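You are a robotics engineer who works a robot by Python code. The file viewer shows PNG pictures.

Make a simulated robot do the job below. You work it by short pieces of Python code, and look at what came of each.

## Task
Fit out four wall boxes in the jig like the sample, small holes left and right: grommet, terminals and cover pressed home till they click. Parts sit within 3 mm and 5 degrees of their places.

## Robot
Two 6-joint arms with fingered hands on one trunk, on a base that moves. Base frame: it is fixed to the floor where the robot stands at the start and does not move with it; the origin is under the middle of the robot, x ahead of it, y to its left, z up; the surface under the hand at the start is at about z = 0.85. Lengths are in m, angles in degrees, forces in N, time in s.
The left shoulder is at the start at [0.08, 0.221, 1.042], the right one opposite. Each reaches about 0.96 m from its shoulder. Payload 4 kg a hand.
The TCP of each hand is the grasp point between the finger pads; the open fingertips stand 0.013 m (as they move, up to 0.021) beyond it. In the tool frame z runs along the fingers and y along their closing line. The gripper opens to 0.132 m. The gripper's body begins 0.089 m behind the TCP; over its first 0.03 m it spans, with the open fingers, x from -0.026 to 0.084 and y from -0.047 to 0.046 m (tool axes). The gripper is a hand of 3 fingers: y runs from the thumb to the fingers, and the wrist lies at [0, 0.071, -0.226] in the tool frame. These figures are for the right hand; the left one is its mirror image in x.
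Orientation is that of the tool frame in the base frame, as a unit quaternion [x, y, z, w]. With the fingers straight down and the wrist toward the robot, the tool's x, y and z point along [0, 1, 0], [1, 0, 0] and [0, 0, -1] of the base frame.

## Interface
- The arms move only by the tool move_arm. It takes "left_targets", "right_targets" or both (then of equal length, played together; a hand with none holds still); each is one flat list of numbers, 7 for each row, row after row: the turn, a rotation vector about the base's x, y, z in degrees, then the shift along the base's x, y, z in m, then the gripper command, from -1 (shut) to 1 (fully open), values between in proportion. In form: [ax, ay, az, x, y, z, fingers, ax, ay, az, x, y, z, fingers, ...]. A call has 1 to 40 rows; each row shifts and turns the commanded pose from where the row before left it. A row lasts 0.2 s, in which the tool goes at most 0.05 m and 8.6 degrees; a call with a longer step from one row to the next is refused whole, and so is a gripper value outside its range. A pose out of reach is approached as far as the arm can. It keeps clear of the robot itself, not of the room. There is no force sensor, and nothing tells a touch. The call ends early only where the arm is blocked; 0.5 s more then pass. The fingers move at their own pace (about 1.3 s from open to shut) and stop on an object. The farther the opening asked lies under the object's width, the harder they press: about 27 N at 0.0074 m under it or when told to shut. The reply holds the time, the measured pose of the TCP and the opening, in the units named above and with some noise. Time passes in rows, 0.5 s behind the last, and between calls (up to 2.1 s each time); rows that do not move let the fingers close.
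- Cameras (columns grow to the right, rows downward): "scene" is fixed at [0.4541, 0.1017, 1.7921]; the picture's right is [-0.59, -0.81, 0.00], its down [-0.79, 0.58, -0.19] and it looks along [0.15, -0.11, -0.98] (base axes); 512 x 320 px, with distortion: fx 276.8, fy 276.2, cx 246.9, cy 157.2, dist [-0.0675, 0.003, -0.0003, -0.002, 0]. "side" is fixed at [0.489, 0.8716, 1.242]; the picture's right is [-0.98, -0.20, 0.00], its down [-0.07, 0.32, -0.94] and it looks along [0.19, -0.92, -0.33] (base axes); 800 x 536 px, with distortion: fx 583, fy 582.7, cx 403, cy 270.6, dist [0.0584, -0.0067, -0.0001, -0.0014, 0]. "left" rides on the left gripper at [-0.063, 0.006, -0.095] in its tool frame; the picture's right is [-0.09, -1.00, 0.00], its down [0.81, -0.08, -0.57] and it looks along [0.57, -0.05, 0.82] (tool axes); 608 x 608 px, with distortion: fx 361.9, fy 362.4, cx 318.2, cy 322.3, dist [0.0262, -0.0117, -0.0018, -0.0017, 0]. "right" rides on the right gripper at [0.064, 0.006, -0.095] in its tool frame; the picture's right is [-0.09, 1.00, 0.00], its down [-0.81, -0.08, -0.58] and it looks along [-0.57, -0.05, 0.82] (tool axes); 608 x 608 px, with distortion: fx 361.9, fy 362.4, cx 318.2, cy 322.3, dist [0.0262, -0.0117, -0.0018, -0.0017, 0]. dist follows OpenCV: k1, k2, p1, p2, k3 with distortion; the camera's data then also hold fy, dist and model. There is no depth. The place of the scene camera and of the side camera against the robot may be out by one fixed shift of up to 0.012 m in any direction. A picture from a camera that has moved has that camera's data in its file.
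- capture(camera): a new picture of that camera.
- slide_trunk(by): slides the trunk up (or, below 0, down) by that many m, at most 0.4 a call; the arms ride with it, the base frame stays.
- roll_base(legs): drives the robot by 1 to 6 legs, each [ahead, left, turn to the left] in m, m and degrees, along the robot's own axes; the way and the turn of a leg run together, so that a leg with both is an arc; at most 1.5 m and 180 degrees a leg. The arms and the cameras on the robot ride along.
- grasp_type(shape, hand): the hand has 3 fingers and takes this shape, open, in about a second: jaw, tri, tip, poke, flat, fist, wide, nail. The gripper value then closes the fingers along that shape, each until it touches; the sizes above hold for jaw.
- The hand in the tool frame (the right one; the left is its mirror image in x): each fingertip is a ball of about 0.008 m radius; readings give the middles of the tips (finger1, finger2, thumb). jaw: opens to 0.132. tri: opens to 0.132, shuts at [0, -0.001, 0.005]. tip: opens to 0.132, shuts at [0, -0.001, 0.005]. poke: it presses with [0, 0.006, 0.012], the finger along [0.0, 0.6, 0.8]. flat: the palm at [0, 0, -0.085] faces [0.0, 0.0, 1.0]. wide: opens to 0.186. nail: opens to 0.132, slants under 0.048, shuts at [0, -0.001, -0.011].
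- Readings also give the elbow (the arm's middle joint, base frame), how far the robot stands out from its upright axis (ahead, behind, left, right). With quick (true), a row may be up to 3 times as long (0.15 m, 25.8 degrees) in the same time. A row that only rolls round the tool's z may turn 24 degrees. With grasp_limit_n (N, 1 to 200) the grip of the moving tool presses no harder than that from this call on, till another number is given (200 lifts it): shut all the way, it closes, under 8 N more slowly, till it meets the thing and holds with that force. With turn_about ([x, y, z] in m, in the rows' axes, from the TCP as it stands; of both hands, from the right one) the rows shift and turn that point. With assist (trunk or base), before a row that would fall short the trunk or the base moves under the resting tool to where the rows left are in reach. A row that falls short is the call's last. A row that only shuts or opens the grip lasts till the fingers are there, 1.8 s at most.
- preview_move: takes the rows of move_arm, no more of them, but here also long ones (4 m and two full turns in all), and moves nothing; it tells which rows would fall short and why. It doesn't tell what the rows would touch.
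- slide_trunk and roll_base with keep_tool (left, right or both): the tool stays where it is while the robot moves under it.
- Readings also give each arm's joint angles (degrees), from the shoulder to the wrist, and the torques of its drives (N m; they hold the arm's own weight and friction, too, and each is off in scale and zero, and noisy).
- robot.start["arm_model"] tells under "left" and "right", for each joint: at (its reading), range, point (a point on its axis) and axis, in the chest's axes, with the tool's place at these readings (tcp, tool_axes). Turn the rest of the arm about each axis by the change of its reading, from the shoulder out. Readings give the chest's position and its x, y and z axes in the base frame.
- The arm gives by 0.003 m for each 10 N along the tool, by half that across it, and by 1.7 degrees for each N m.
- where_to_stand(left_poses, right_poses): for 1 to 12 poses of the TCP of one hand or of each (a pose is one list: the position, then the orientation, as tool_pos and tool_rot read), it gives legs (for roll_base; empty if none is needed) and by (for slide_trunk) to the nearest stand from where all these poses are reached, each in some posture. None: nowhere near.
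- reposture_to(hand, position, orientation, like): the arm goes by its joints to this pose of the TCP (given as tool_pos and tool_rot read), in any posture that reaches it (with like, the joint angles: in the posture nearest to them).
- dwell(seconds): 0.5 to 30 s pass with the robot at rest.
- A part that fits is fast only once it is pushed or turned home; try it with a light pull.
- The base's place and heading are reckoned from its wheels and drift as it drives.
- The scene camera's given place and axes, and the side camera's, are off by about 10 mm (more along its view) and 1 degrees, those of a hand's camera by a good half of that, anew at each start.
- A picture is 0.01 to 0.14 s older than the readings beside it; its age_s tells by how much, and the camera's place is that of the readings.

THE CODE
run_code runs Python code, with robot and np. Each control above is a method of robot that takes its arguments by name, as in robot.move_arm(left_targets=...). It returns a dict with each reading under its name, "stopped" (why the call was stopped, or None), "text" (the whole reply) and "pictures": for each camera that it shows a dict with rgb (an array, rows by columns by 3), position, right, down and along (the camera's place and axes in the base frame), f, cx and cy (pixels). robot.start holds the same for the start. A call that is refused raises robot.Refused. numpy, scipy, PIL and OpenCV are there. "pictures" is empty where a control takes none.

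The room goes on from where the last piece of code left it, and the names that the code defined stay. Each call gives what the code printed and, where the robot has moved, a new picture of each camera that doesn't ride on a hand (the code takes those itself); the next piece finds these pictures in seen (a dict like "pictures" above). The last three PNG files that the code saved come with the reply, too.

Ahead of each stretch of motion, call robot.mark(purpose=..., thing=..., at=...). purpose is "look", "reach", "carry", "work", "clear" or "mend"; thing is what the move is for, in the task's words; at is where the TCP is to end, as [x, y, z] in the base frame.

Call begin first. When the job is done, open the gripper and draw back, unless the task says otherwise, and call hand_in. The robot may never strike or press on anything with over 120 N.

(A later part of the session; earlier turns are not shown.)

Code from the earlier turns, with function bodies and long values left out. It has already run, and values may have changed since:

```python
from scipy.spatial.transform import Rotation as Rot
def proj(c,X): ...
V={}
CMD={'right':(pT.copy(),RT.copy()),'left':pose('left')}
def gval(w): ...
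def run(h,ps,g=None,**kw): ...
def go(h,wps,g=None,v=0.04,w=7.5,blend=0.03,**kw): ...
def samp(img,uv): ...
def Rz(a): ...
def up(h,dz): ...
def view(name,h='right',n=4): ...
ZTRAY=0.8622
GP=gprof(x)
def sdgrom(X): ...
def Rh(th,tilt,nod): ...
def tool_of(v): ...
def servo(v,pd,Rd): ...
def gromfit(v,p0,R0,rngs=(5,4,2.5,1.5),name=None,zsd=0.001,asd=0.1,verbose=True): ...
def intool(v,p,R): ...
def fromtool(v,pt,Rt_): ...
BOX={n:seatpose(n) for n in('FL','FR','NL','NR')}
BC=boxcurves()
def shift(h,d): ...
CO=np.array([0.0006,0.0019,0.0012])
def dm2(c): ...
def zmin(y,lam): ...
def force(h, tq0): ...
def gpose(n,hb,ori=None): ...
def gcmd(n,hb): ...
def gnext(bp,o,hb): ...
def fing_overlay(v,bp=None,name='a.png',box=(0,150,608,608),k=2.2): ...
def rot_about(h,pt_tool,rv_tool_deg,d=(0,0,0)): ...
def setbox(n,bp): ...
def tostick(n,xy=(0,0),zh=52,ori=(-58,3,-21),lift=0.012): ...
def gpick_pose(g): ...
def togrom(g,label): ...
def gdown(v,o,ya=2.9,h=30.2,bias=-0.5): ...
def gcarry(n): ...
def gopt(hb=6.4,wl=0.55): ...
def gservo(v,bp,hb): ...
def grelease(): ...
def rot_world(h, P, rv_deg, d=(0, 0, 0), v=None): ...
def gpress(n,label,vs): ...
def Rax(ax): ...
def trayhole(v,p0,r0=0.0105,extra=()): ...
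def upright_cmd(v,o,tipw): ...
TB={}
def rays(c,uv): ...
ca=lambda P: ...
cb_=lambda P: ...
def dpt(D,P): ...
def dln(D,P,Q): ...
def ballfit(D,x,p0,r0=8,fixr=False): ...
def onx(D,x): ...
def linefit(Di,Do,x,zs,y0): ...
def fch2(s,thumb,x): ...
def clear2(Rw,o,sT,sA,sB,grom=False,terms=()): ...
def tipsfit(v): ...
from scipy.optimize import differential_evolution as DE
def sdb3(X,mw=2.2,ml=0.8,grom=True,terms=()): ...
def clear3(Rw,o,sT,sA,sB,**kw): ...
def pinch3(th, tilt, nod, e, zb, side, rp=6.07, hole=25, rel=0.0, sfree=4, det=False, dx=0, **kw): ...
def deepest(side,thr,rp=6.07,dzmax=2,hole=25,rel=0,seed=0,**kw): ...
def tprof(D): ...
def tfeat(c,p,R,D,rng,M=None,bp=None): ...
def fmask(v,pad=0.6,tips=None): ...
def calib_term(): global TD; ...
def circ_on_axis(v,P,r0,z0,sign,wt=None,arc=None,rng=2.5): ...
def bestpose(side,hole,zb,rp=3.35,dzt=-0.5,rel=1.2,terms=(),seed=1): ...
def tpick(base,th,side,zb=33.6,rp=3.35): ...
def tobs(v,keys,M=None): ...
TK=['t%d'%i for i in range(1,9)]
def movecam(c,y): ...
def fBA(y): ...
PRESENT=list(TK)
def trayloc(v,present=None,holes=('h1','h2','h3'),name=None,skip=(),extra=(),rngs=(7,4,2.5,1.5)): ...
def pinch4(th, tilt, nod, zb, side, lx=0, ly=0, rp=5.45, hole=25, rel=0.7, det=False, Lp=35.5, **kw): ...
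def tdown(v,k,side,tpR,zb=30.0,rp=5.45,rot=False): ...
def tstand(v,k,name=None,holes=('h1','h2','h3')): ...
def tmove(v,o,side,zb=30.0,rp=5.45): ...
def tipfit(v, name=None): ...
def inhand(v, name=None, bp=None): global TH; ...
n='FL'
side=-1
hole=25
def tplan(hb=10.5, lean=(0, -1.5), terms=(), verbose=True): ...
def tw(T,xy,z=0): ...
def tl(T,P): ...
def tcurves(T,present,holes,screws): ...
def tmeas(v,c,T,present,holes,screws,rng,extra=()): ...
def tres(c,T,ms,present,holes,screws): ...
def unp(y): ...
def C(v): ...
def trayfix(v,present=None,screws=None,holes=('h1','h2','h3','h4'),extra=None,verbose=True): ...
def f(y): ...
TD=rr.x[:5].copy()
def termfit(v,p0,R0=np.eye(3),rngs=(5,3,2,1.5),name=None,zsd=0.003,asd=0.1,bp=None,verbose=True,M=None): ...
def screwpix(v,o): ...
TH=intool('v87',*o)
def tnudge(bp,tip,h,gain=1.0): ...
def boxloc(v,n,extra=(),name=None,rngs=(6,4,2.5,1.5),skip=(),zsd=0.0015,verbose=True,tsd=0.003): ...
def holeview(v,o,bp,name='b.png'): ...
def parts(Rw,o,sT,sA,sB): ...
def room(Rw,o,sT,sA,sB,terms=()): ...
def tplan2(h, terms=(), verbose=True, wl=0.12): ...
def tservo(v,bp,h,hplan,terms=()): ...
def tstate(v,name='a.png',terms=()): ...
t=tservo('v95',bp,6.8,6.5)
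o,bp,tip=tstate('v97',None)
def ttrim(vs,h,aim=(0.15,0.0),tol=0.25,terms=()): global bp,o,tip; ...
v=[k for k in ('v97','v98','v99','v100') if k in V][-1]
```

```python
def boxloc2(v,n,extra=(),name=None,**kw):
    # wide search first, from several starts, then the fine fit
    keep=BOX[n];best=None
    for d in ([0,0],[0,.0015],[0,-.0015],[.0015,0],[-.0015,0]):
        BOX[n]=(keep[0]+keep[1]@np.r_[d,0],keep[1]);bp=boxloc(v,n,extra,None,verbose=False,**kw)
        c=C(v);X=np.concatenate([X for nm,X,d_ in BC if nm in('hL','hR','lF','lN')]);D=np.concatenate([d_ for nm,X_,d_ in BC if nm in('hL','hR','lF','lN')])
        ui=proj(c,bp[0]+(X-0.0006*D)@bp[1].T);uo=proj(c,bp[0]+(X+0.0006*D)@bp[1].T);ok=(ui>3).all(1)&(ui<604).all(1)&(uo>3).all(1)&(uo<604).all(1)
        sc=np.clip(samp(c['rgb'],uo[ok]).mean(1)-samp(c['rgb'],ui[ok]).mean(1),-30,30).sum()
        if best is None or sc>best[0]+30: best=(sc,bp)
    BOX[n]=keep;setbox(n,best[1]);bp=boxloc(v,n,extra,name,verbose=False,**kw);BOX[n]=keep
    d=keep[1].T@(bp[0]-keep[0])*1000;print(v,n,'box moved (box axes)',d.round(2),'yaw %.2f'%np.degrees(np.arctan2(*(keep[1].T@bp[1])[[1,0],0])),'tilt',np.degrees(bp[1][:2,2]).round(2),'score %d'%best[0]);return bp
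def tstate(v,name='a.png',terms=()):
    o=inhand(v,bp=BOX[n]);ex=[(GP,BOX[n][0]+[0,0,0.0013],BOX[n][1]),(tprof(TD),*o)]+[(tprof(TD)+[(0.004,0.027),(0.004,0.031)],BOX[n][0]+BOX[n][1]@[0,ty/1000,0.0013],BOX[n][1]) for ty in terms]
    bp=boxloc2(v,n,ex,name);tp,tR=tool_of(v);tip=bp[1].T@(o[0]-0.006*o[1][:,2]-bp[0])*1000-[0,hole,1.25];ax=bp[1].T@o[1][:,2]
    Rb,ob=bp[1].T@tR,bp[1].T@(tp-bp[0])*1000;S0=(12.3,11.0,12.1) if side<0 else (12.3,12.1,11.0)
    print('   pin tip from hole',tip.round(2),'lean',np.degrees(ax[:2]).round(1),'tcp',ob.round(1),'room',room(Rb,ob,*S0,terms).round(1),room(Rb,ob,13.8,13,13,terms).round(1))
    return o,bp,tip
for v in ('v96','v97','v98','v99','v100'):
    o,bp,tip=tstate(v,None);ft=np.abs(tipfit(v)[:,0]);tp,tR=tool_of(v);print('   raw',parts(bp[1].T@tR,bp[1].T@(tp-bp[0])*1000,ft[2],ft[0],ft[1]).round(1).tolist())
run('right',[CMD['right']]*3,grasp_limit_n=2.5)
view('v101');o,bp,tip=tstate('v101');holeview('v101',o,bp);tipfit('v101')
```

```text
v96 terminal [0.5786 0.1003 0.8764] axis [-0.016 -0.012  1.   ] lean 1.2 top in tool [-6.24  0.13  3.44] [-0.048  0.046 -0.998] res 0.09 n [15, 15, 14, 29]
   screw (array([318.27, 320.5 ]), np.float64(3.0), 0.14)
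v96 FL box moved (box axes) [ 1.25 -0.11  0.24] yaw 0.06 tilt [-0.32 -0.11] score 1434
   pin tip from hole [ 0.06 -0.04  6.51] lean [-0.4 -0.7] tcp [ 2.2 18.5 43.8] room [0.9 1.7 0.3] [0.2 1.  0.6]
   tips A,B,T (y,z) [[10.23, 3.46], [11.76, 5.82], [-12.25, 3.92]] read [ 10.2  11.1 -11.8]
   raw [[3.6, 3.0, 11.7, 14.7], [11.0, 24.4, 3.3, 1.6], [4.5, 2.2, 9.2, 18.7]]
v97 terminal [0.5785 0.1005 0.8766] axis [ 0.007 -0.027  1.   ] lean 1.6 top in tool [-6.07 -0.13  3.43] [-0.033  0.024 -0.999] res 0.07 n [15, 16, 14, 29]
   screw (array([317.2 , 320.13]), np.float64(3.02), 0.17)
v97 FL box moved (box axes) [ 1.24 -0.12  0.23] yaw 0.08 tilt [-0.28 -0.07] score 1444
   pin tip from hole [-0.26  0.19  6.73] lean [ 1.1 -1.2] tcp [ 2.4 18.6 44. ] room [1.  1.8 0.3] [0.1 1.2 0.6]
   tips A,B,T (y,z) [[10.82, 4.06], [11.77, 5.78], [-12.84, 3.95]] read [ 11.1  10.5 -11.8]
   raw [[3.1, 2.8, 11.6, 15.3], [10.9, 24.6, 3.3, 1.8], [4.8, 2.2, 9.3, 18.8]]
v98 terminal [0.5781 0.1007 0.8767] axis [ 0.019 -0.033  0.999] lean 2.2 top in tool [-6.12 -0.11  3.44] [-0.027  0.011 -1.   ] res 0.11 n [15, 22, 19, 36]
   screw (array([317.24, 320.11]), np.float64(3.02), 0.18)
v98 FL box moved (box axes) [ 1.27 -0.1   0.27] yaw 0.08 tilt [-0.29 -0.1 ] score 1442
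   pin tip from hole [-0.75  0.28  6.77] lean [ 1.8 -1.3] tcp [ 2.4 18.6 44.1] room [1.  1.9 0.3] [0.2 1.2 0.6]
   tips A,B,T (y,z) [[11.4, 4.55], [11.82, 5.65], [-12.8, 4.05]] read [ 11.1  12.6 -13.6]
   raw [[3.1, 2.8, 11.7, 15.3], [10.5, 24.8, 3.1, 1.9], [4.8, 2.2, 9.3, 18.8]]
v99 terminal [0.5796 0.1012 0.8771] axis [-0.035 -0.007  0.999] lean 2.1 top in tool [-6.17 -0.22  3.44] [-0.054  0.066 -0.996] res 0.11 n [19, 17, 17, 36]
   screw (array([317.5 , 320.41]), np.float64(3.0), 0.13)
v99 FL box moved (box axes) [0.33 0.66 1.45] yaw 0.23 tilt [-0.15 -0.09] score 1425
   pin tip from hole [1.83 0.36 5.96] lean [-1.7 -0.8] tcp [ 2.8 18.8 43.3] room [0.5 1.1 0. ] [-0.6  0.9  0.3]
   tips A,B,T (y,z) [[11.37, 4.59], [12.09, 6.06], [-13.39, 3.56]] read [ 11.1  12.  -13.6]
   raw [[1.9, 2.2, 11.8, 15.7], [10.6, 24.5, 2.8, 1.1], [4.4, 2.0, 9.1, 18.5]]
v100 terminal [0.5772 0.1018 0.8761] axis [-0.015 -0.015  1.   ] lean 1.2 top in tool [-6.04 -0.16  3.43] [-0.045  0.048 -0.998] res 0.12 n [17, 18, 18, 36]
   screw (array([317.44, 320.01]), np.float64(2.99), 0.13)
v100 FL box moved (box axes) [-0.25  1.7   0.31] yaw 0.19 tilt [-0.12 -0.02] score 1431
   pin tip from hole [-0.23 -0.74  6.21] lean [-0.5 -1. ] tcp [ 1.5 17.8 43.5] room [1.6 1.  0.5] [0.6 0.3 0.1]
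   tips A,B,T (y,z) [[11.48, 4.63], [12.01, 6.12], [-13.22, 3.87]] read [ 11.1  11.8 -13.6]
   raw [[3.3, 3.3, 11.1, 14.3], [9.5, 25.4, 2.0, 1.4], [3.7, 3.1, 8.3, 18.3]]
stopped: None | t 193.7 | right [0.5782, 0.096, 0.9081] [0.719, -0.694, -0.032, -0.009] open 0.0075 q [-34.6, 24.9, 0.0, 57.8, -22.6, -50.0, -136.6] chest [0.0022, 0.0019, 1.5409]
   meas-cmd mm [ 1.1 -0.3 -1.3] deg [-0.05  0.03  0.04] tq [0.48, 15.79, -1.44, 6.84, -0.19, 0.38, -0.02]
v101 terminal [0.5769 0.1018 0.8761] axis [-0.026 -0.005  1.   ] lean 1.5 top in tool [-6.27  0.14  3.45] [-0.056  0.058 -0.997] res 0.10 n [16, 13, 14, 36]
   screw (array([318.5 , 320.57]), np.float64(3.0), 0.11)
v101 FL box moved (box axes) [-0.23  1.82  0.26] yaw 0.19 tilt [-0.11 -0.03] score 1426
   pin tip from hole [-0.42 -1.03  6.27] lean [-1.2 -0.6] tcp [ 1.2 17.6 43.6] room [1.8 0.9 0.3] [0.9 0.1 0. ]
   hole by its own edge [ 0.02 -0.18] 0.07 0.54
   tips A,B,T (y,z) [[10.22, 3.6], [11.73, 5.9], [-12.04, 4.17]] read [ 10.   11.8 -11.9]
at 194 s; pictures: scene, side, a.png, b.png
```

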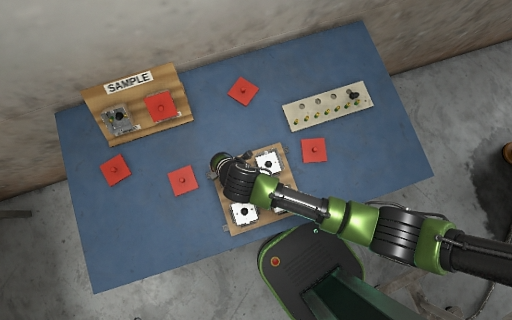

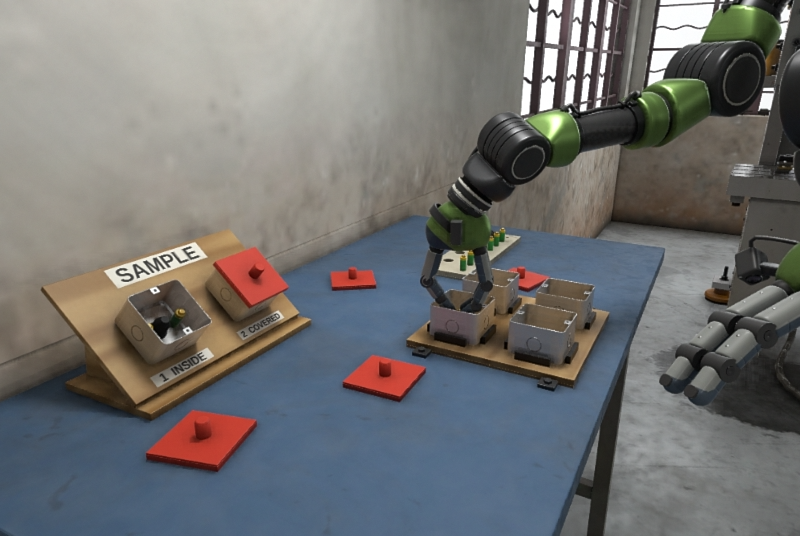

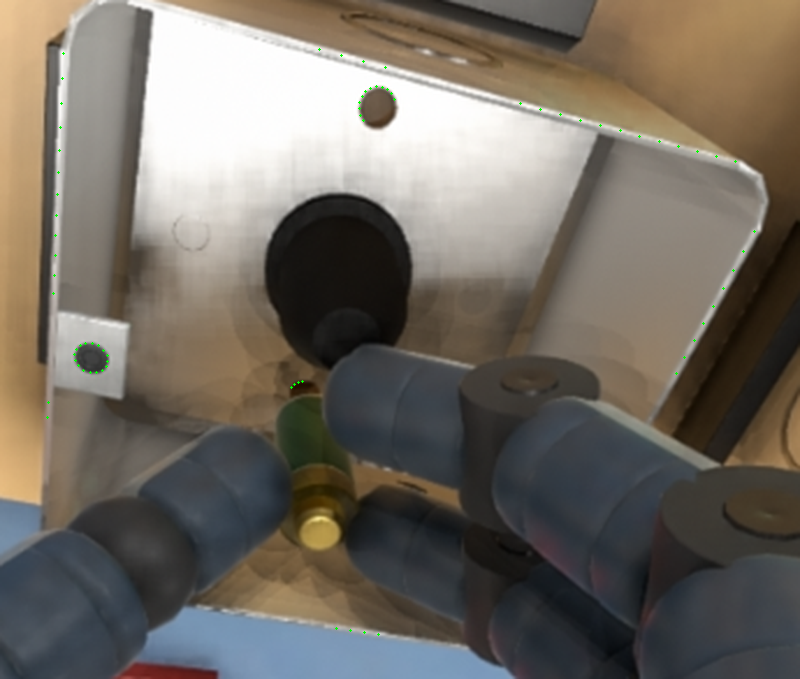

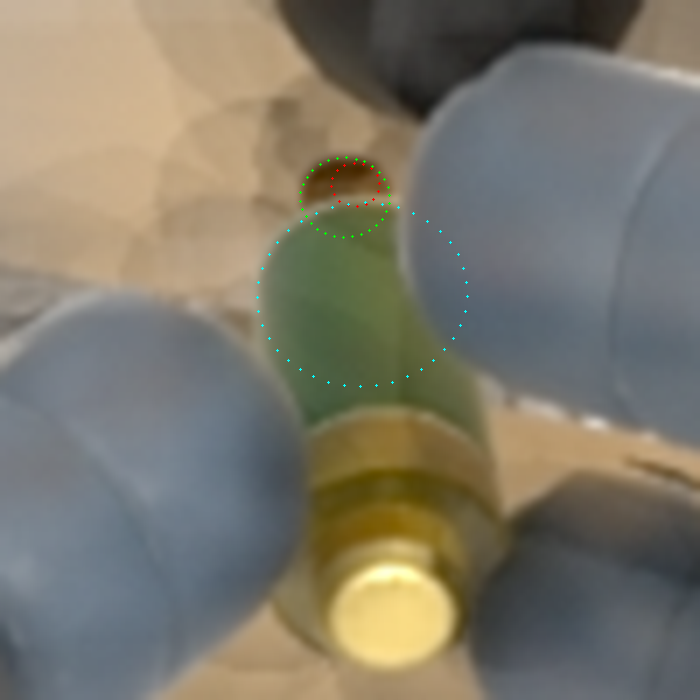

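```python
for v in V:
    if v[0]=='v' and v[1:].isdigit() and 20<=int(v[1:])<=36:
        tp,tR=tool_of(v);b=BOX['FR'];ob=b[1].T@(tp-b[0])*1000;r_=V[v]['read']
        s='%s tcp in FR %s open %.4f t %s'%(v,ob.round(1),r_['right_opening'],r_.get('clock'))
        if np.abs(ob[:2]).max()<12 and r_['right_opening']<0.008 and ob[2]<70:
            best=None
            for ay in (0.05,0.15,0.3):
                try:
                    o_=gromfit(v,*fromtool(v,np.array([0.5,2.5-ay*25,29.5])/1000,Rax([0,ay,-1])),rngs=(8,6,4,2.5,1.5),asd=0.2,verbose=False)
                    b_=boxloc(v,'FR',[(GP,*o_)],verbose=False);tip_=b_[1].T@(o_[0]-0.006*o_[1][:,2]-b_[0])*1000;s+='\n      stub tip %s lean %s'%(tip_.round(2),np.degrees((b_[1].T@o_[1][:,2])[:2]).round(1))
                except Exception as e: s+=' err'
        print(s)
```

```text
v20 tcp in FR [-13.5 -77.6 104.5] open 0.1319 t 69.7
v21 tcp in FR [ 155.  -178.6   51.9] open 0.0312 t 71.7
v22 tcp in FR [ 160.5 -178.6   30.3] open 0.0296 t 72.9
v23 tcp in FR [ 160.  -178.5   29.9] open 0.0057 t 74.4
v24 tcp in FR [ 162.4 -178.1   87.9] open 0.0052 t 75.9
v25 tcp in FR [ 2.  -1.3 64. ] open 0.0044 t 78.3
      stub tip [-0.3   1.06 26.95] lean [1.2 2.3]
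      stub tip [-0.3   1.06 26.95] lean [1.3 2.3]
      stub tip [-0.29  1.06 26.93] lean [1.3 2.3]
v26 tcp in FR [ 3.2 -3.1 38.1] open 0.0044 t 79.2
      stub tip [ 0.59 -0.51  1.91] lean [1.  1.9]
      stub tip [ 0.59 -0.51  1.9 ] lean [1.  1.9]
      stub tip [ 0.61 -0.5   1.85] lean [1.  1.9]
v27 tcp in FR [ 3.9 -2.2 35.9] open 0.0051 t 80.2
      stub tip [ 1.19 -1.03 -0.38] lean [-1.2  4.1]
      stub tip [ 1.2  -1.03 -0.4 ] lean [-1.2  4.1]
      stub tip [ 1.22 -1.02 -0.46] lean [-1.2  4.1]
v28 tcp in FR [ 1.3 -1.5 37.5] open 0.0050 t 81.3
      stub tip [-1.79 -0.92  1.81] lean [2.3 0.5]
      stub tip [-1.06 -3.64  7.13] lean [-4.5  1.8]
      stub tip [ 1.44 -3.57 -0.74] lean [-4.2 10.2]
v29 tcp in FR [-0.1  1.7 37.9] open 0.0020 t 82.5
      stub tip [-0.32  7.66 -2.09] lean [ 1.4 -8.4]
      stub tip [1.04 1.81 1.51] lean [-6.5  3.3]
      stub tip [ 0.98 -2.53 -0.99] lean [-6.6 11.7]
v30 tcp in FR [ 0.   3.2 70.1] open 0.0297 t 83.8
v31 tcp in FR [-43.7  84.6  76.2] open 0.1313 t 86.3
v32 tcp in FR [-38.2  69.   60.4] open 0.1313 t 88.3
v33 tcp in FR [-26.   34.2  70.3] open 0.1313 t 90.9
v34 tcp in FR [-35.2  46.4  53.7] open 0.1313 t 92.9
v35 tcp in FR [-34.7  44.4  51.4] open 0.1301 t 94.4
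v36 tcp in FR [-33.4  44.   48. ] open 0.1314 t 95.6
at 194 s; pictures: none, as the robot has not moved
```

```python
def leanpose(x,sd,delta=2.0,det=False,rel=0.0):
    th,tilt,lx,ly,h=x;ax=np.array([np.tan(np.radians(lx)),np.tan(np.radians(ly)),1]);ax/=np.linalg.norm(ax)
    rv=np.cross([0,0,1],ax);Q=Rot.from_rotvec(rv/max(np.linalg.norm(rv),1e-9)*np.arccos(ax[2])).as_matrix()
    T=np.array([0,-12.0,3.9]);A=np.array([12*sd,11.5,5.2]);d=(A-T)/np.linalg.norm(A-T)
    R0=Rh(th,0,0);u=R0@d;R1=Rot.from_rotvec(np.cross(u,np.r_[u[:2],0]/np.linalg.norm(u[:2]))).as_matrix()@R0
    R=Q@Rot.from_rotvec(np.radians(tilt)*(R1@d)).as_matrix()@R1
    o_=np.array([0,25,h+1.25])+ax*(33+delta)-R@(T+(A-T)*0.52)
    r=room(R,o_,12+rel,*((11.5+rel,10.5+2*rel)[::sd]))
    X=np.array([0,25,h+1.25])+np.linspace(6,33,10)[:,None]*ax;tb=min((sdgrom(X-[0,0,1.3])-6).min(),(34.3-6-np.abs(X[:,:2]).max(1)).min())
    if det: return r.round(1),round(tb,1),(o_+R@T).round(1),(o_+R@A).round(1),(o_+R@[-12*sd,10.5,5.2]).round(1)
    return min(r.min(),tb)
for sd in (-1,1):
    for L in (3,8,14,25):
        r=DE(lambda x:x[4]+8*max(0,-leanpose(x,sd))+8*max(0,np.hypot(x[2],x[3])-L),[(-90,90),(-35,35),(-L,L),(-L,L),(-5,20)],seed=1,maxiter=60,popsize=12,tol=1e-4,polish=False)
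        print(sd,L,r.x.round(1),leanpose(r.x,sd,det=True))
```

```text
-1 3 [19.8  3.  -0.3 -2.6  1. ] (array([0., 0., 0.]), np.float64(3.6), array([13.5, 21.7, 37.2]), array([-12.7,  25. ,  37.2]), array([-3.7,  2.8, 36.7]))
-1 8 [25.1  9.8 -0.4 -7.6  0.6] (array([0. , 0.1, 0. ]), np.float64(4.1), array([13.5, 19.9, 36.6]), array([-12.9,  20.8,  36.5]), array([-1.8, -0.5, 36.8]))
-1 14 [27.  12.7 -0.3 -9.7  0.5] (array([0., 0., 0.]), np.float64(4.3), array([13.6, 19.1, 36.3]), array([-12.9,  19.1,  36.2]), array([-1.1, -1.8, 36.7]))
-1 25 [ 51.1  13.4   6.3 -20.3   0.5] (array([0.1, 0.1, 0. ]), np.float64(2.2), array([16.2, 18.4, 35. ]), array([-8. ,  7.8, 33.8]), array([11.2, -6.3, 31. ]))
1 3 [-30.1 -34.9  -1.9   1.6   8.5] (array([0., 0., 0.]), np.float64(2.4), array([12.6, 25.3, 45.2]), array([-13.8,  26.7,  44.3]), array([-1.5, 43.8, 55.7]))
1 8 [-30.  -35.   -1.8   1.6   8.5] (array([ 0.,  0., -0.]), np.float64(2.4), array([12.6, 25.3, 45.2]), array([-13.8,  26.6,  44.3]), array([-1.5, 43.8, 55.8]))
1 14 [-43.8 -34.9  -5.  -12.5   6.9] (array([0.5, 0. , 0. ]), np.float64(4.6), array([10.2, 13.5, 42.5]), array([-15.1,  21.2,  42. ]), array([ 0.1, 31.6, 57.4]))
1 25 [ 23.1 -30.4  -6.5 -16.4  -0.2] (array([0.1, 0.1, 0.1]), np.float64(3.5), array([ 4.8, 25.2, 38.4]), array([-11.7,   6. ,  30.8]), array([-19.6,  23.2,  45.6]))
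at 194 s; pictures: none, as the robot has not moved
```

```python
TT=np.array([0,-12.0,3.8])
def handR(th,tilt,sd,lx=0,ly=0):
    ax=np.array([np.tan(np.radians(lx)),np.tan(np.radians(ly)),1]);ax/=np.linalg.norm(ax);rv=np.cross([0,0,1],ax);Q=Rot.from_rotvec(rv/max(np.linalg.norm(rv),1e-9)*np.arccos(ax[2])).as_matrix()
    A=np.array([12*sd,11.5,5.3]);d=(A-TT)/np.linalg.norm(A-TT);R0=Rh(th,0,0);u=R0@d;R1=Rot.from_rotvec(np.cross(u,np.r_[u[:2],0]/np.linalg.norm(u[:2]))).as_matrix()@R0
    return Q@Rot.from_rotvec(np.radians(tilt)*(R1@d)).as_matrix()@R1,ax,TT+(A-TT)*0.52
Rp,_,PP=handR(-38,3.0,-1);print('axis in tool',Rp.T@[0,0,1],'held now',TH[1][:,2],PP)
setbox(n,bp)
tipT=TH[0]-0.006*TH[1][:,2];pd=TB['t8']+[0,0,0.004]-Rp@tipT
p0=CMD['right'][0]
robot.mark(purpose='mend',thing='first terminal',at=list(map(float,pd)))
run('right',[up('right',0.003),up('right',0.010)])
a=(np.r_[p0[:2],0.968],CMD['right'][1]);b=(np.r_[pd[:2]+(p0-pd)[:2]*0.12,0.968],Rp);c_=(pd+CO+[0,0,0.03],Rp)
go('right',[a,b,c_,(pd+CO,Rp)],v=0.04,blend=0.02)
view('v102');trayfix('v102',TK[:7]);o=inhand('v102','a.png');print((o[0]-0.006*o[1][:,2]-TB['t8'])*1000)
```

```text
axis in tool [ 0.0208  0.0743 -0.997 ] held now [-0.0555  0.0583 -0.9968] [-6.24  0.22  4.58]
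stopped: None | t 194.7 | right [0.5782, 0.0947, 0.9181] [0.719, -0.694, -0.032, -0.009] open 0.0082 q [-34.6, 24.5, 0.0, 60.2, -22.0, -51.8, -137.6] chest [0.0021, 0.0019, 1.5409]
   meas-cmd mm [ 1.1 -1.6 -1.3] deg [-0.05  0.03  0.04] tq [0.25, 16.55, -1.07, 6.83, -0.1, 0.36, -0.02]
ik err 0.0000 min [ -35.    5.   65.  -21.  -68. -166.] max [  27.   24.   96.   -9.  -54. -139.]
stopped: None | t 199.7 | right [0.5234, -0.4591, 0.9048] [-0.438, 0.898, 0.029, -0.026] open 0.0086 q [26.6, 10.9, 0.0, 78.0, -9.2, -54.2, -166.0] chest [0.0012, -0.001, 1.5419]
   meas-cmd mm [ 2.4 -1.5  0.9] deg [0.   0.04 0.09] tq [-0.49, 11.79, -1.54, 7.49, -0.16, 0.49, 0.07]
v102 fix [ 0.36  0.01 -0.67] [ 0.2  -0.08  0.05] ['e-', 'f+', 'f-', 'h1', 'h2', 'h3', 'h4', 't5', 't6', 'st8'] 0.11
v102 terminal [ 0.5238 -0.456   0.8725] axis [0.068 0.042 0.997] lean 4.6 top in tool [-6.37 -0.    3.45] [-0.057  0.049 -0.997] res 0.10 n [16, 14, 17, 36]
   screw (array([318.07, 320.72]), np.float64(2.84), 0.23)
[ 1.4942 -0.1449  4.3381]
at 200 s; pictures: scene, side, a.png
```

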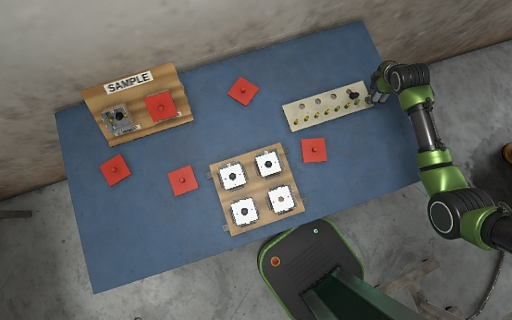

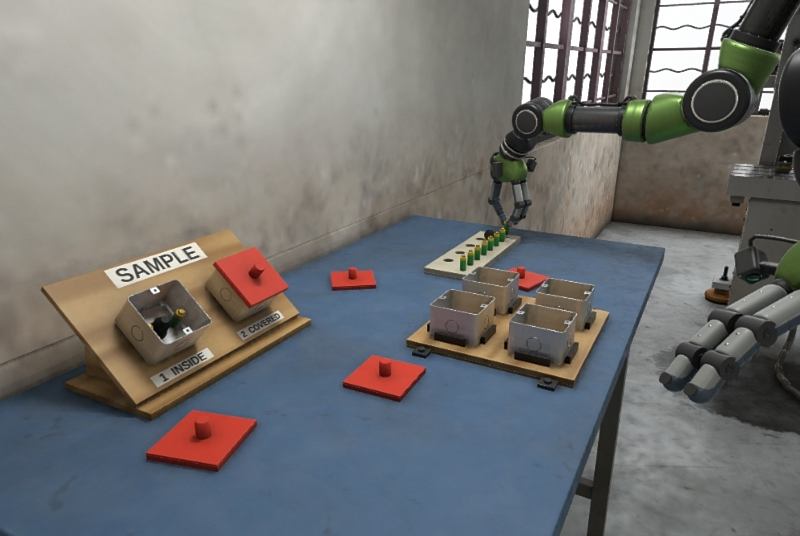

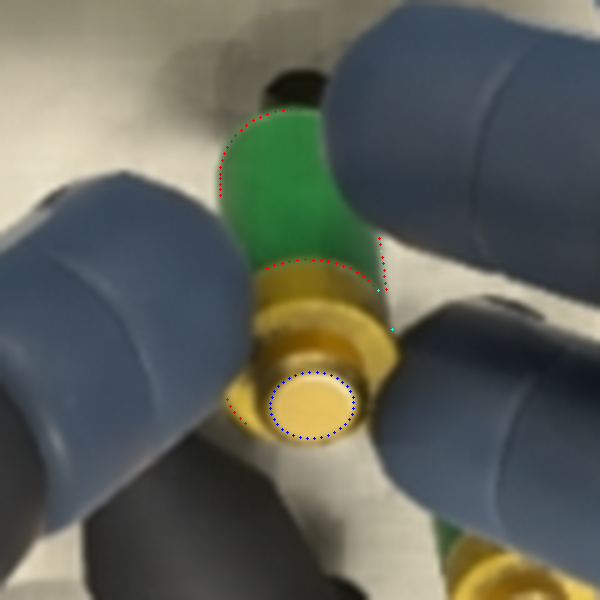

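```python
t=upright_cmd('v102',o,TB['t8']+[0,0,-0.0016])
go('right',[t],v=0.003,w=2)
view('v103');trayfix('v103',TK[:7]);o=inhand('v103','a.png');print('pin tip',(o[0]-0.006*o[1][:,2]-TB['t8'])*1000,'shoulder',(o[0]-TB['t8'])*1000);tipfit('v103')
```

```text
ik err 0.0000 min [  27.    9.   78.   -8.  -53. -168.] max [  29.   10.   79.   -4.  -50. -166.]
stopped: None | t 200.8 | right [0.519, -0.461, 0.8965] [-0.44, 0.897, 0.033, 0.012] open 0.0086 q [28.8, 9.2, 0.0, 78.7, -4.1, -50.6, -168.4] chest [0.001, -0.0011, 1.5419]
   meas-cmd mm [ 2.  -2.  -1.1] deg [-0.1   0.22  0.21] tq [0.43, 10.86, -1.18, 7.79, 0.07, 0.6, -0.04]
v103 fix [ 0.1   0.21 -0.68] [0.04 0.05 0.04] ['e-', 'f+', 'f-', 'h1', 'h2', 'h3', 'h4', 't5', 't6', 't7'] 0.11
v103 terminal [ 0.5226 -0.4561  0.8658] axis [0.001 0.007 1.   ] lean 0.4 top in tool [-6.4   0.    3.45] [-0.059  0.051 -0.997] res 0.11 n [15, 15, 17, 36]
   screw (array([318.18, 320.86]), np.float64(2.9), 0.13)
pin tip [ 0.653  -0.1026 -2.3716] shoulder [ 0.6564 -0.0596  3.6282]
   tips A,B,T (y,z) [[10.59, 3.26], [11.63, 5.61], [-12.14, 3.7]] read [ 10.   12.1 -11.9]
at 201 s; pictures: scene, side, a.png
```

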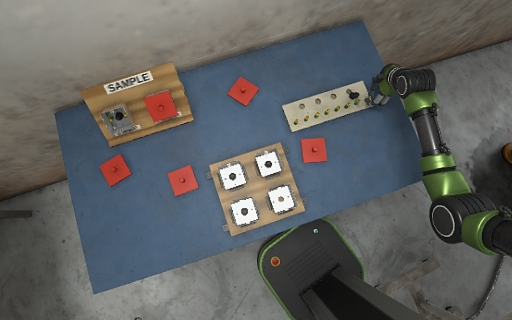

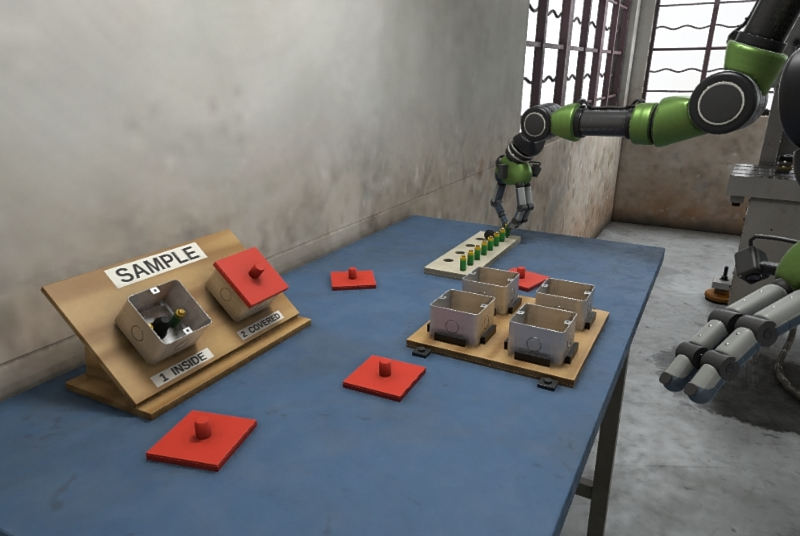

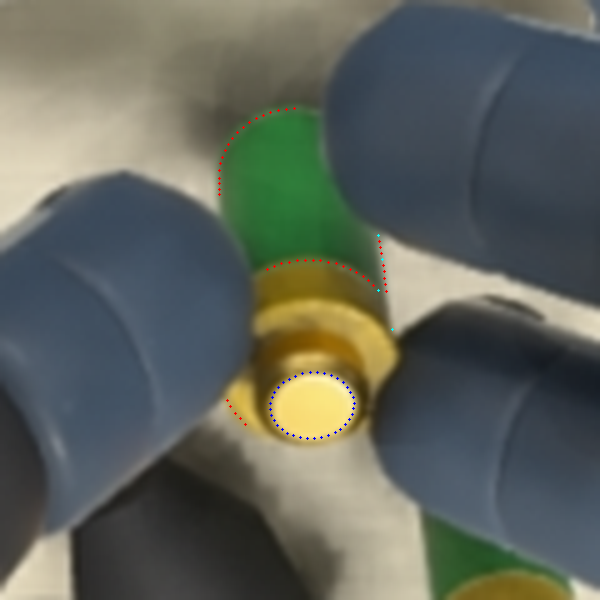

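```python
o_before=o
run('right',[CMD['right']],gval(0.0102))
view('v104');trayfix('v104',TK,TK[:7]);o=termfit('v104',np.r_[o_before[0][:2],ZTRAY],zsd=1e-5,name='a.png',asd=0.05);tipfit('v104')
tR=tool_of('v104')[1];ln=tR@np.array([-0.455,0.89,0]);ac=tR@np.array([0.89,0.455,0]);d=(o[0]-o_before[0])*1000;print('drift along the pinch (to the finger) %.2f across %.2f'%(d[:2]@ln[:2],d[:2]@ac[:2]),(o[0]-TB['t8'])*1000)
```

```text
stopped: None | t 201.3 | right [0.519, -0.4609, 0.8964] [-0.44, 0.898, 0.031, 0.012] open 0.0081 q [28.8, 9.2, 0.0, 78.7, -4.0, -50.5, -168.5] chest [0.0011, -0.0011, 1.5419]
   meas-cmd mm [ 2.  -1.9 -1.2] deg [-0.31  0.12  0.15] tq [0.03, 11.04, -1.35, 7.2, -0.05, 0.48, 0.04]
v104 fix [ 0.09  0.22 -0.47] [0.06 0.09 0.02] ['e-', 'f+', 'f-', 'h1', 'h2', 'h3', 'h4', 't7'] 0.09
v104 terminal [ 0.5233 -0.4546  0.8622] axis [0.024 0.027 0.999] lean 2.0 top in tool [-8.63 -0.19  7.24] [-0.089  0.044 -0.995] res 0.14 n [15, 17, 17, 36]
   tips A,B,T (y,z) [[10.6, 3.33], [12.77, 5.75], [-13.27, 3.84]] read [ 10.   12.1 -11.9]
drift along the pinch (to the finger) 1.06 across -1.32 [1.3978 1.4691 0.0002]
at 202 s; pictures: scene, side, a.png
```

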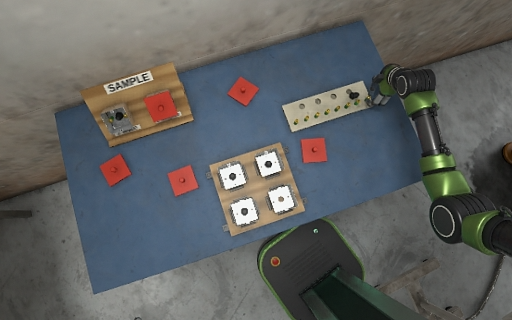

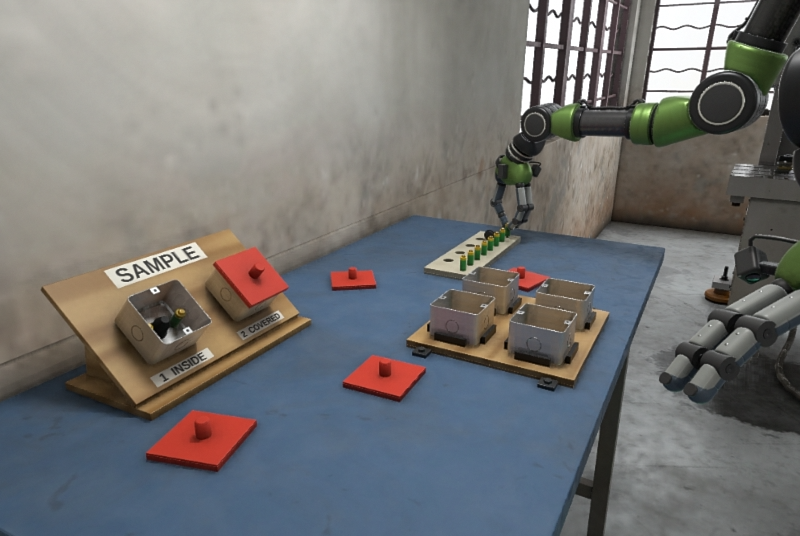

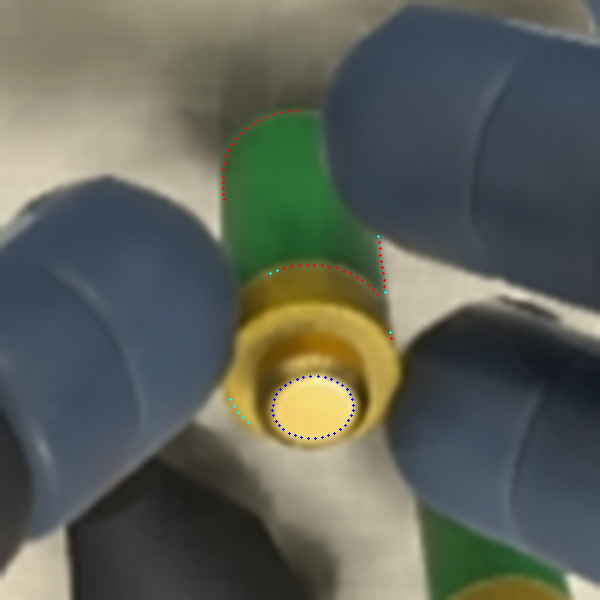

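```python
o=inhand('v104');print('pin tip',(o[0]-0.006*o[1][:,2]-TB['t8'])*1000)
last=robot.dwell(seconds=1)
view('v105');trayfix('v105',TK,TK[:7]);o=inhand('v105','a.png');print('pin tip',(o[0]-0.006*o[1][:,2]-TB['t8'])*1000);tipfit('v105')
```

```text
v104 terminal [ 0.5221 -0.456   0.8659] axis [0.006 0.002 1.   ] lean 0.4 top in tool [-6.18  0.07  3.44] [-0.058  0.043 -0.997] res 0.10 n [15, 14, 17, 36]
   screw (array([318.24, 320.29]), np.float64(2.87), 0.12)
pin tip [ 0.1544  0.072  -2.3489]
v105 fix [-0.    0.3  -0.81] [ 0.05 -0.    0.04] ['e-', 'f+', 'f-', 'h1', 'h2', 'h3', 'h4', 't5', 't6', 't7'] 0.11
v105 terminal [ 0.5223 -0.4559  0.8656] axis [0.006 0.002 1.   ] lean 0.4 top in tool [-6.21  0.07  3.44] [-0.059  0.042 -0.997] res 0.08 n [15, 21, 20, 36]
   screw (array([318.23, 320.39]), np.float64(2.88), 0.11)
pin tip [ 0.3022  0.1813 -2.629 ]
   tips A,B,T (y,z) [[10.59, 3.39], [12.83, 5.66], [-13.34, 3.85]] read [ 10.   13.5 -12.9]
at 203 s; pictures: scene, side, a.png
```

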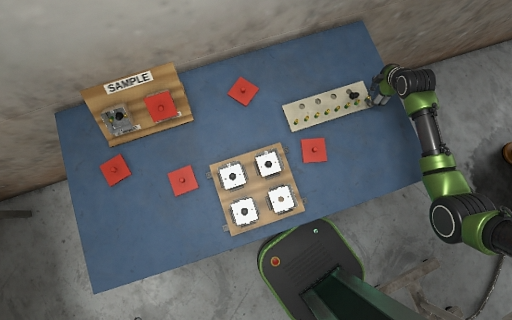

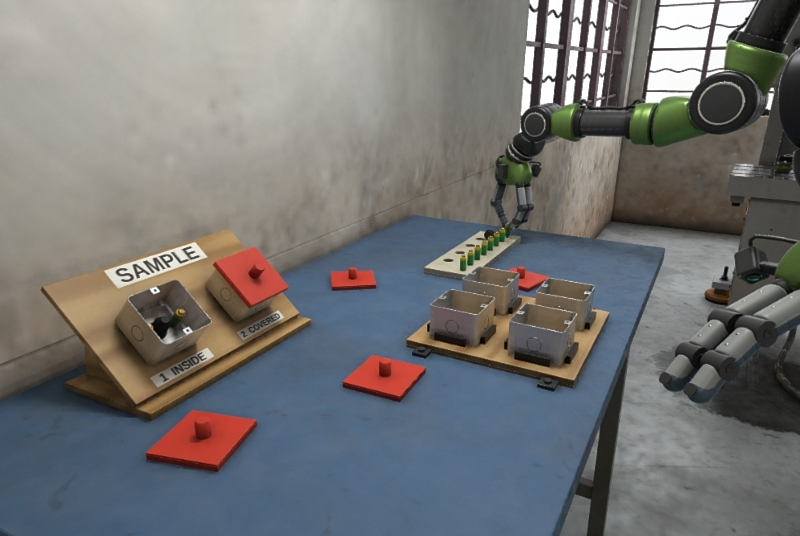

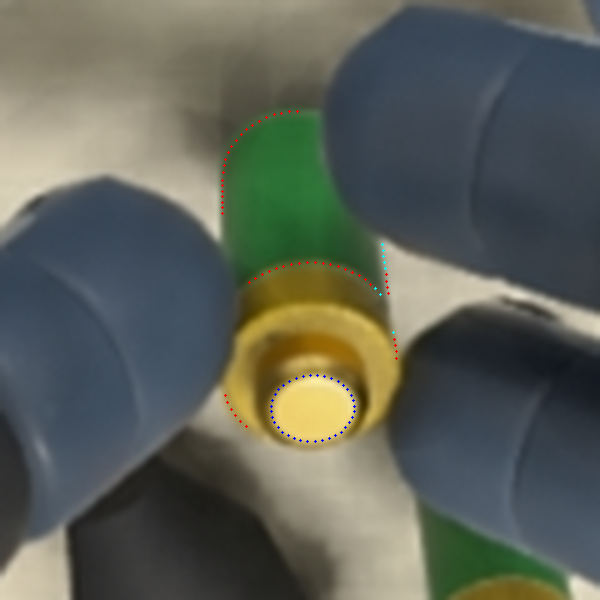

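```python
o_before=o
run('right',[CMD['right']],gval(0.0134))
view('v106');trayfix('v106',TK,TK[:7]);o=termfit('v106',np.r_[o_before[0][:2],ZTRAY],zsd=1e-5,name='a.png',asd=0.05,rngs=(9,6,3,2,1.5));tipfit('v106')
d=(o[0]-o_before[0])*1000;print('drift along the pinch (to the finger) %.2f across %.2f'%(d[:2]@ln[:2],d[:2]@ac[:2]),(o[0]-TB['t8'])*1000)
```

```text
stopped: None | t 203.4 | right [0.519, -0.4608, 0.8964] [-0.44, 0.897, 0.032, 0.012] open 0.0135 q [28.8, 9.2, 0.0, 78.7, -4.1, -50.6, -168.4] chest [0.0011, -0.001, 1.5419]
   meas-cmd mm [ 2.  -1.8 -1.2] deg [-0.2   0.17  0.21] tq [-0.32, 11.43, -1.13, 7.24, 0.02, 0.54, 0.02]
v106 fix [-0.    0.31 -0.82] [0.05 0.   0.03] ['e-', 'f+', 'f-', 'h1', 'h2', 'h3', 'h4', 't5', 't7'] 0.12
v106 terminal [ 0.5223 -0.4568  0.8622] axis [-0.004 -0.002  1.   ] lean 0.2 top in tool [-5.07 -0.52  6.82] [-0.05   0.048 -0.998] res 0.12 n [25, 49, 26, 36]
   tips A,B,T (y,z) [[13.74, 4.03], [14.26, 5.71], [-15.71, 3.93]] read [ 13.7  14.8 -16.4]
drift along the pinch (to the finger) -0.83 across 0.38 [ 0.3526 -0.7228 -0.0002]
at 203 s; pictures: scene, side, a.png
```

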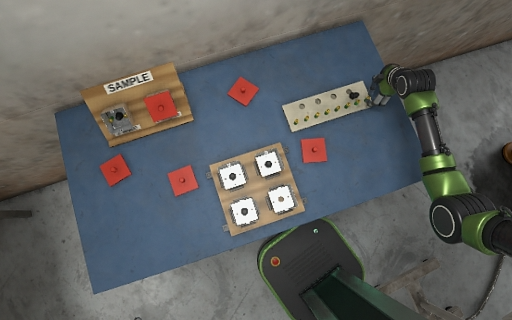

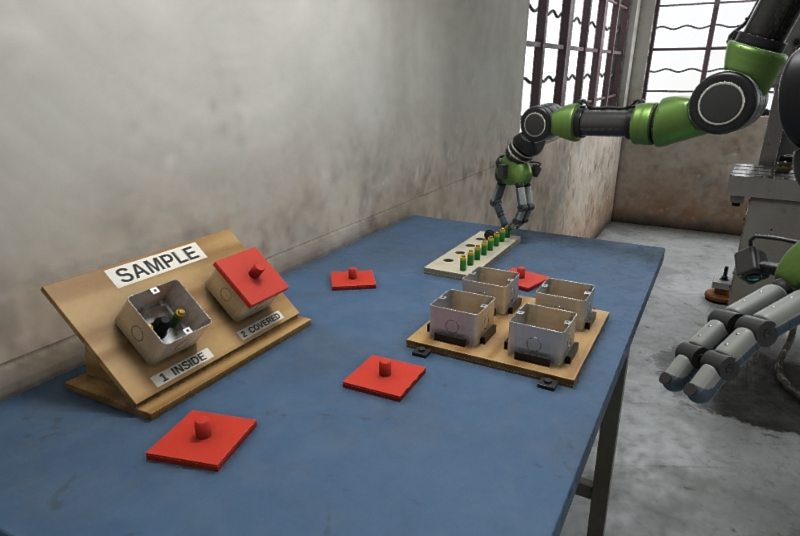

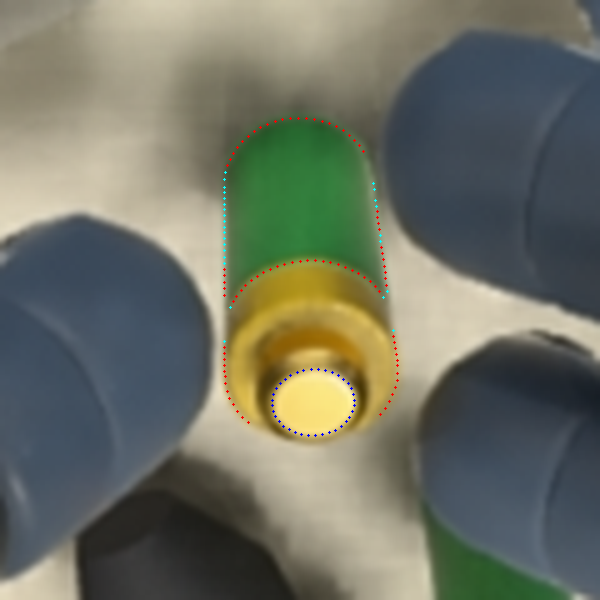

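```python
DELTA=2.5;TILT=3.0
def tgoal(v,o,sd,delta=None,rot=True):
    tp,tR=tool_of(v);th=np.degrees(np.arctan2(-tR[1,1],-tR[0,1]));R,_,P=handR(th,TILT*-sd,sd);P=P+[0,0.2,0]
    if not rot: R=tR
    top=o[0]+o[1][:,2]*0.027;pd=top+[0,0,(delta or DELTA)/1000]-R@P/1000
    print('   move',((pd-tp)*1000).round(2),'top in tool',(tR.T@(top-tp)*1000).round(2),'want',(R.T@(top-pd)*1000).round(2));return servo(v,pd,R)
t=tgoal('v106',o,-1)
robot.mark(purpose='mend',thing='first terminal',at=list(map(float,t[0])))
go('right',[t],gval(0.0168),v=0.003,w=2)
view('v107');trayfix('v107',TK,TK[:7]);o=termfit('v107',o[0],zsd=1e-5,asd=0.02);t=tgoal('v107',o,-1,rot=False)
def tsettle(vs,k,sd,tol=(0.5,0.35)):
    global o,t
    for v in vs:
        e=(t[0]-CMD['right'][0])*1000
        if np.hypot(e[0],e[1])<tol[0] and abs(e[2])<tol[1]: return
        run('right',[t,t]);view(v);trayfix(v,PRESENT,[x for x in PRESENT if x!=k]);o=termfit(v,o[0],zsd=1e-5,asd=0.02);t=tgoal(v,o,sd,rot=False)
tsettle(['v108','v109'],'t8',-1)
```

```text
move [ 0.33 -1.16  0.61] top in tool [-5.07 -0.52  6.82] want [-6.29  0.23  7.07]
ik err 0.0000 min [  27.    9.   77.   -9.  -53. -168.] max [  29.   10.   78.   -5.  -51. -166.]
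stopped: None | t 204.6 | right [0.5203, -0.4612, 0.8974] [-0.439, 0.898, 0.03, -0.027] open 0.0177 q [27.0, 10.9, 0.0, 76.7, -9.1, -53.0, -166.3] chest [0.0012, -0.0011, 1.5419]
   meas-cmd mm [ 2.9 -1.  -0.8] deg [0.02 0.18 0.07] tq [0.43, 11.58, -1.52, 7.06, 0.0, 0.54, -0.02]
v107 fix [ 0.36 -0.81 -1.39] [0.06 0.03 0.06] ['e-', 'f+', 'f-', 'h1', 'h2', 'h3', 'h4', 't5', 't6', 't7'] 0.13
v107 terminal [ 0.5223 -0.4568  0.8622] axis [-0.004  0.     1.   ] lean 0.2 top in tool [-6.82  0.6   5.9 ] [ 0.022  0.081 -0.996] res 0.11 n [28, 44, 24, 36]
   move [0.12 0.61 1.19] top in tool [-6.82  0.6   5.9 ] want [-6.29  0.23  7.07]
stopped: None | t 205.1 | right [0.518, -0.4611, 0.898] [-0.438, 0.898, 0.029, -0.026] open 0.0177 q [27.0, 10.7, 0.0, 77.2, -9.1, -53.1, -166.3] chest [0.0012, -0.0011, 1.5419]
   meas-cmd mm [ 0.5 -1.5 -1.3] deg [-0.04  0.03 -0.04] tq [-0.57, 11.27, -1.38, 6.99, -0.1, 0.47, 0.02]
v108 fix [ 0.83  0.07 -0.36] [ 0.1  -0.09  0.  ] ['e-', 'f+', 'f-', 'h1', 'h2', 'h3', 'h4', 't5', 't6', 't7'] 0.13
v108 terminal [ 0.5224 -0.4568  0.8622] axis [-0.005 -0.002  1.   ] lean 0.3 top in tool [-6.58 -0.49  6.95] [ 0.023  0.079 -0.997] res 0.12 n [29, 44, 26, 36]
   move [ 0.75 -0.21  0.06] top in tool [-6.58 -0.49  6.95] want [-6.29  0.23  7.07]
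stopped: None | t 205.5 | right [0.5196, -0.461, 0.8973] [-0.438, 0.898, 0.029, -0.026] open 0.0177 q [27.0, 10.8, 0.0, 77.1, -9.1, -53.2, -166.3] chest [0.0012, -0.001, 1.5419]
   meas-cmd mm [ 1.4 -1.2 -2.1] deg [-0.04  0.03 -0.04] tq [0.09, 12.15, -1.14, 6.85, -0.08, 0.43, -0.04]
v109 fix [ 0.63 -0.51 -0.53] [ 0.08 -0.13  0.1 ] ['e-', 'f+', 'f-', 'h1', 'h2', 'h3', 'h4', 't5', 't6', 't7'] 0.13
v109 terminal [ 0.5223 -0.4568  0.8622] axis [-0.003 -0.     1.   ] lean 0.2 top in tool [-6.14  0.17  7.34] [ 0.02   0.078 -0.997] res 0.11 n [29, 43, 25, 36]
   move [-0.06 -0.14 -0.27] top in tool [-6.14  0.17  7.34] want [-6.29  0.23  7.07]
at 206 s; pictures: scene, side
```

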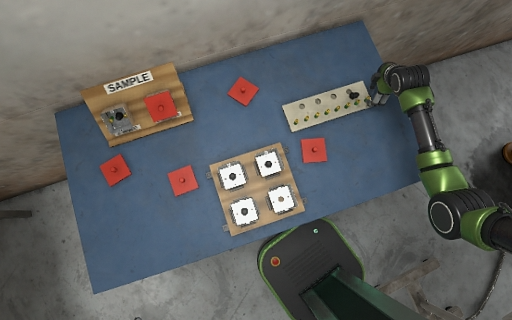

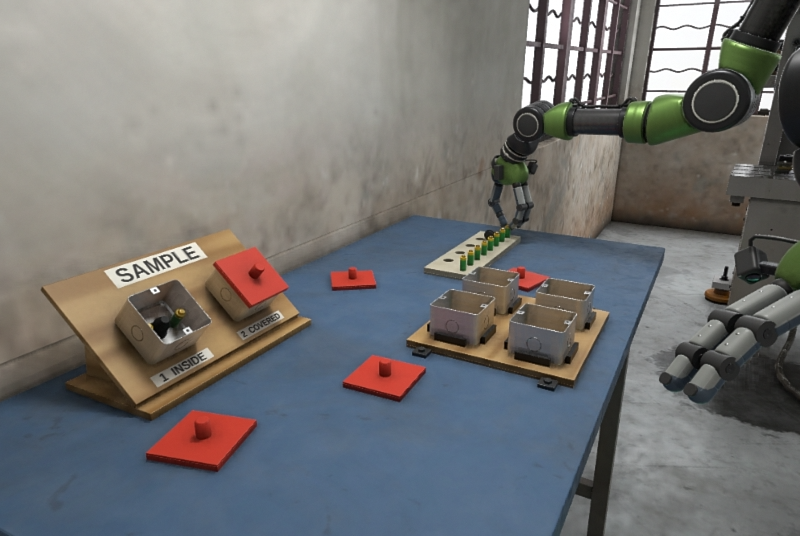

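```python
run('right',[CMD['right']]*3,gval(0.0063),grasp_limit_n=2.5)
view('v110');trayfix('v110',TK,TK[:7]);o=termfit('v110',o[0],zsd=1e-5,asd=0.05);TH=intool('v110',*o);print(screwpix('v110',o));tipfit('v110')
robot.mark(purpose='carry',thing='first terminal',at=list(map(float,BOX['FL'][0]+BOX['FL'][1]@[0.002,0.018,0.042])))
run('right',[up('right',0.0015),up('right',0.0035)])
view('v111');o=inhand('v111');tipfit('v111')
last=robot.dwell(seconds=3)
view('v112');o=inhand('v112','a.png');tipfit('v112')
```

```text
stopped: None | t 206.7 | right [0.5196, -0.461, 0.8975] [-0.438, 0.898, 0.029, -0.026] open 0.0088 q [27.0, 10.8, 0.0, 77.1, -9.1, -53.2, -166.3] chest [0.0011, -0.001, 1.5419]
   meas-cmd mm [ 1.4 -1.2 -1.9] deg [-0.04  0.03 -0.04] tq [-0.15, 11.73, -1.64, 6.75, -0.01, 0.39, -0.08]
v110 fix [ 0.74 -0.63 -0.49] [ 0.1  -0.05  0.09] ['e-', 'f+', 'f-', 'h1', 'h2', 'h3', 'h4', 't6', 't7'] 0.10
v110 terminal [ 0.5225 -0.4572  0.8622] axis [ 0.016 -0.007  1.   ] lean 1.0 top in tool [-6.22 -0.73  7.49] [ 0.015  0.061 -0.998] res 0.08 n [17, 9, 16, 29]
(array([316.26, 313.44]), np.float64(2.88), 0.09)
   tips A,B,T (y,z) [[10.32, 3.79], [10.35, 5.61], [-12.18, 2.99]] read [ 10.4   9.4 -11.4]
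stopped: None | t 207.6 | right [0.5206, -0.4623, 0.9021] [-0.438, 0.898, 0.029, -0.026] open 0.0081 q [27.0, 10.9, 0.0, 77.6, -9.0, -53.8, -166.5] chest [0.0012, -0.0011, 1.5419]
   meas-cmd mm [ 2.4 -2.5 -0.8] deg [-0.04  0.03 -0.04] tq [-0.99, 11.8, -1.25, 6.92, -0.2, 0.46, 0.07]
v111 terminal [ 0.5225 -0.4589  0.8657] axis [-0.002 -0.039  0.999] lean 2.2 top in tool [-4.26 -0.15  7.59] [ 0.051  0.053 -0.997] res 0.17 n [17, 7, 21, 26]
   screw (array([317.02, 307.91]), np.float64(2.73), 0.1)
   tips A,B,T (y,z) [[10.33, 3.79], [9.32, 5.63], [-11.77, 2.91]] read [ 10.4   8.8 -11.4]
v112 terminal [ 0.5225 -0.4589  0.8655] axis [ 0.005 -0.024  1.   ] lean 1.4 top in tool [-4.19 -0.13  7.58] [ 0.036  0.057 -0.998] res 0.17 n [17, 6, 21, 26]
   screw (array([317.12, 307.87]), np.float64(2.73), 0.09)
   tips A,B,T (y,z) [[10.34, 3.75], [9.33, 5.59], [-11.74, 2.9]] read [ 10.4   8.8 -11.4]
at 211 s; pictures: scene, side, a.png
```

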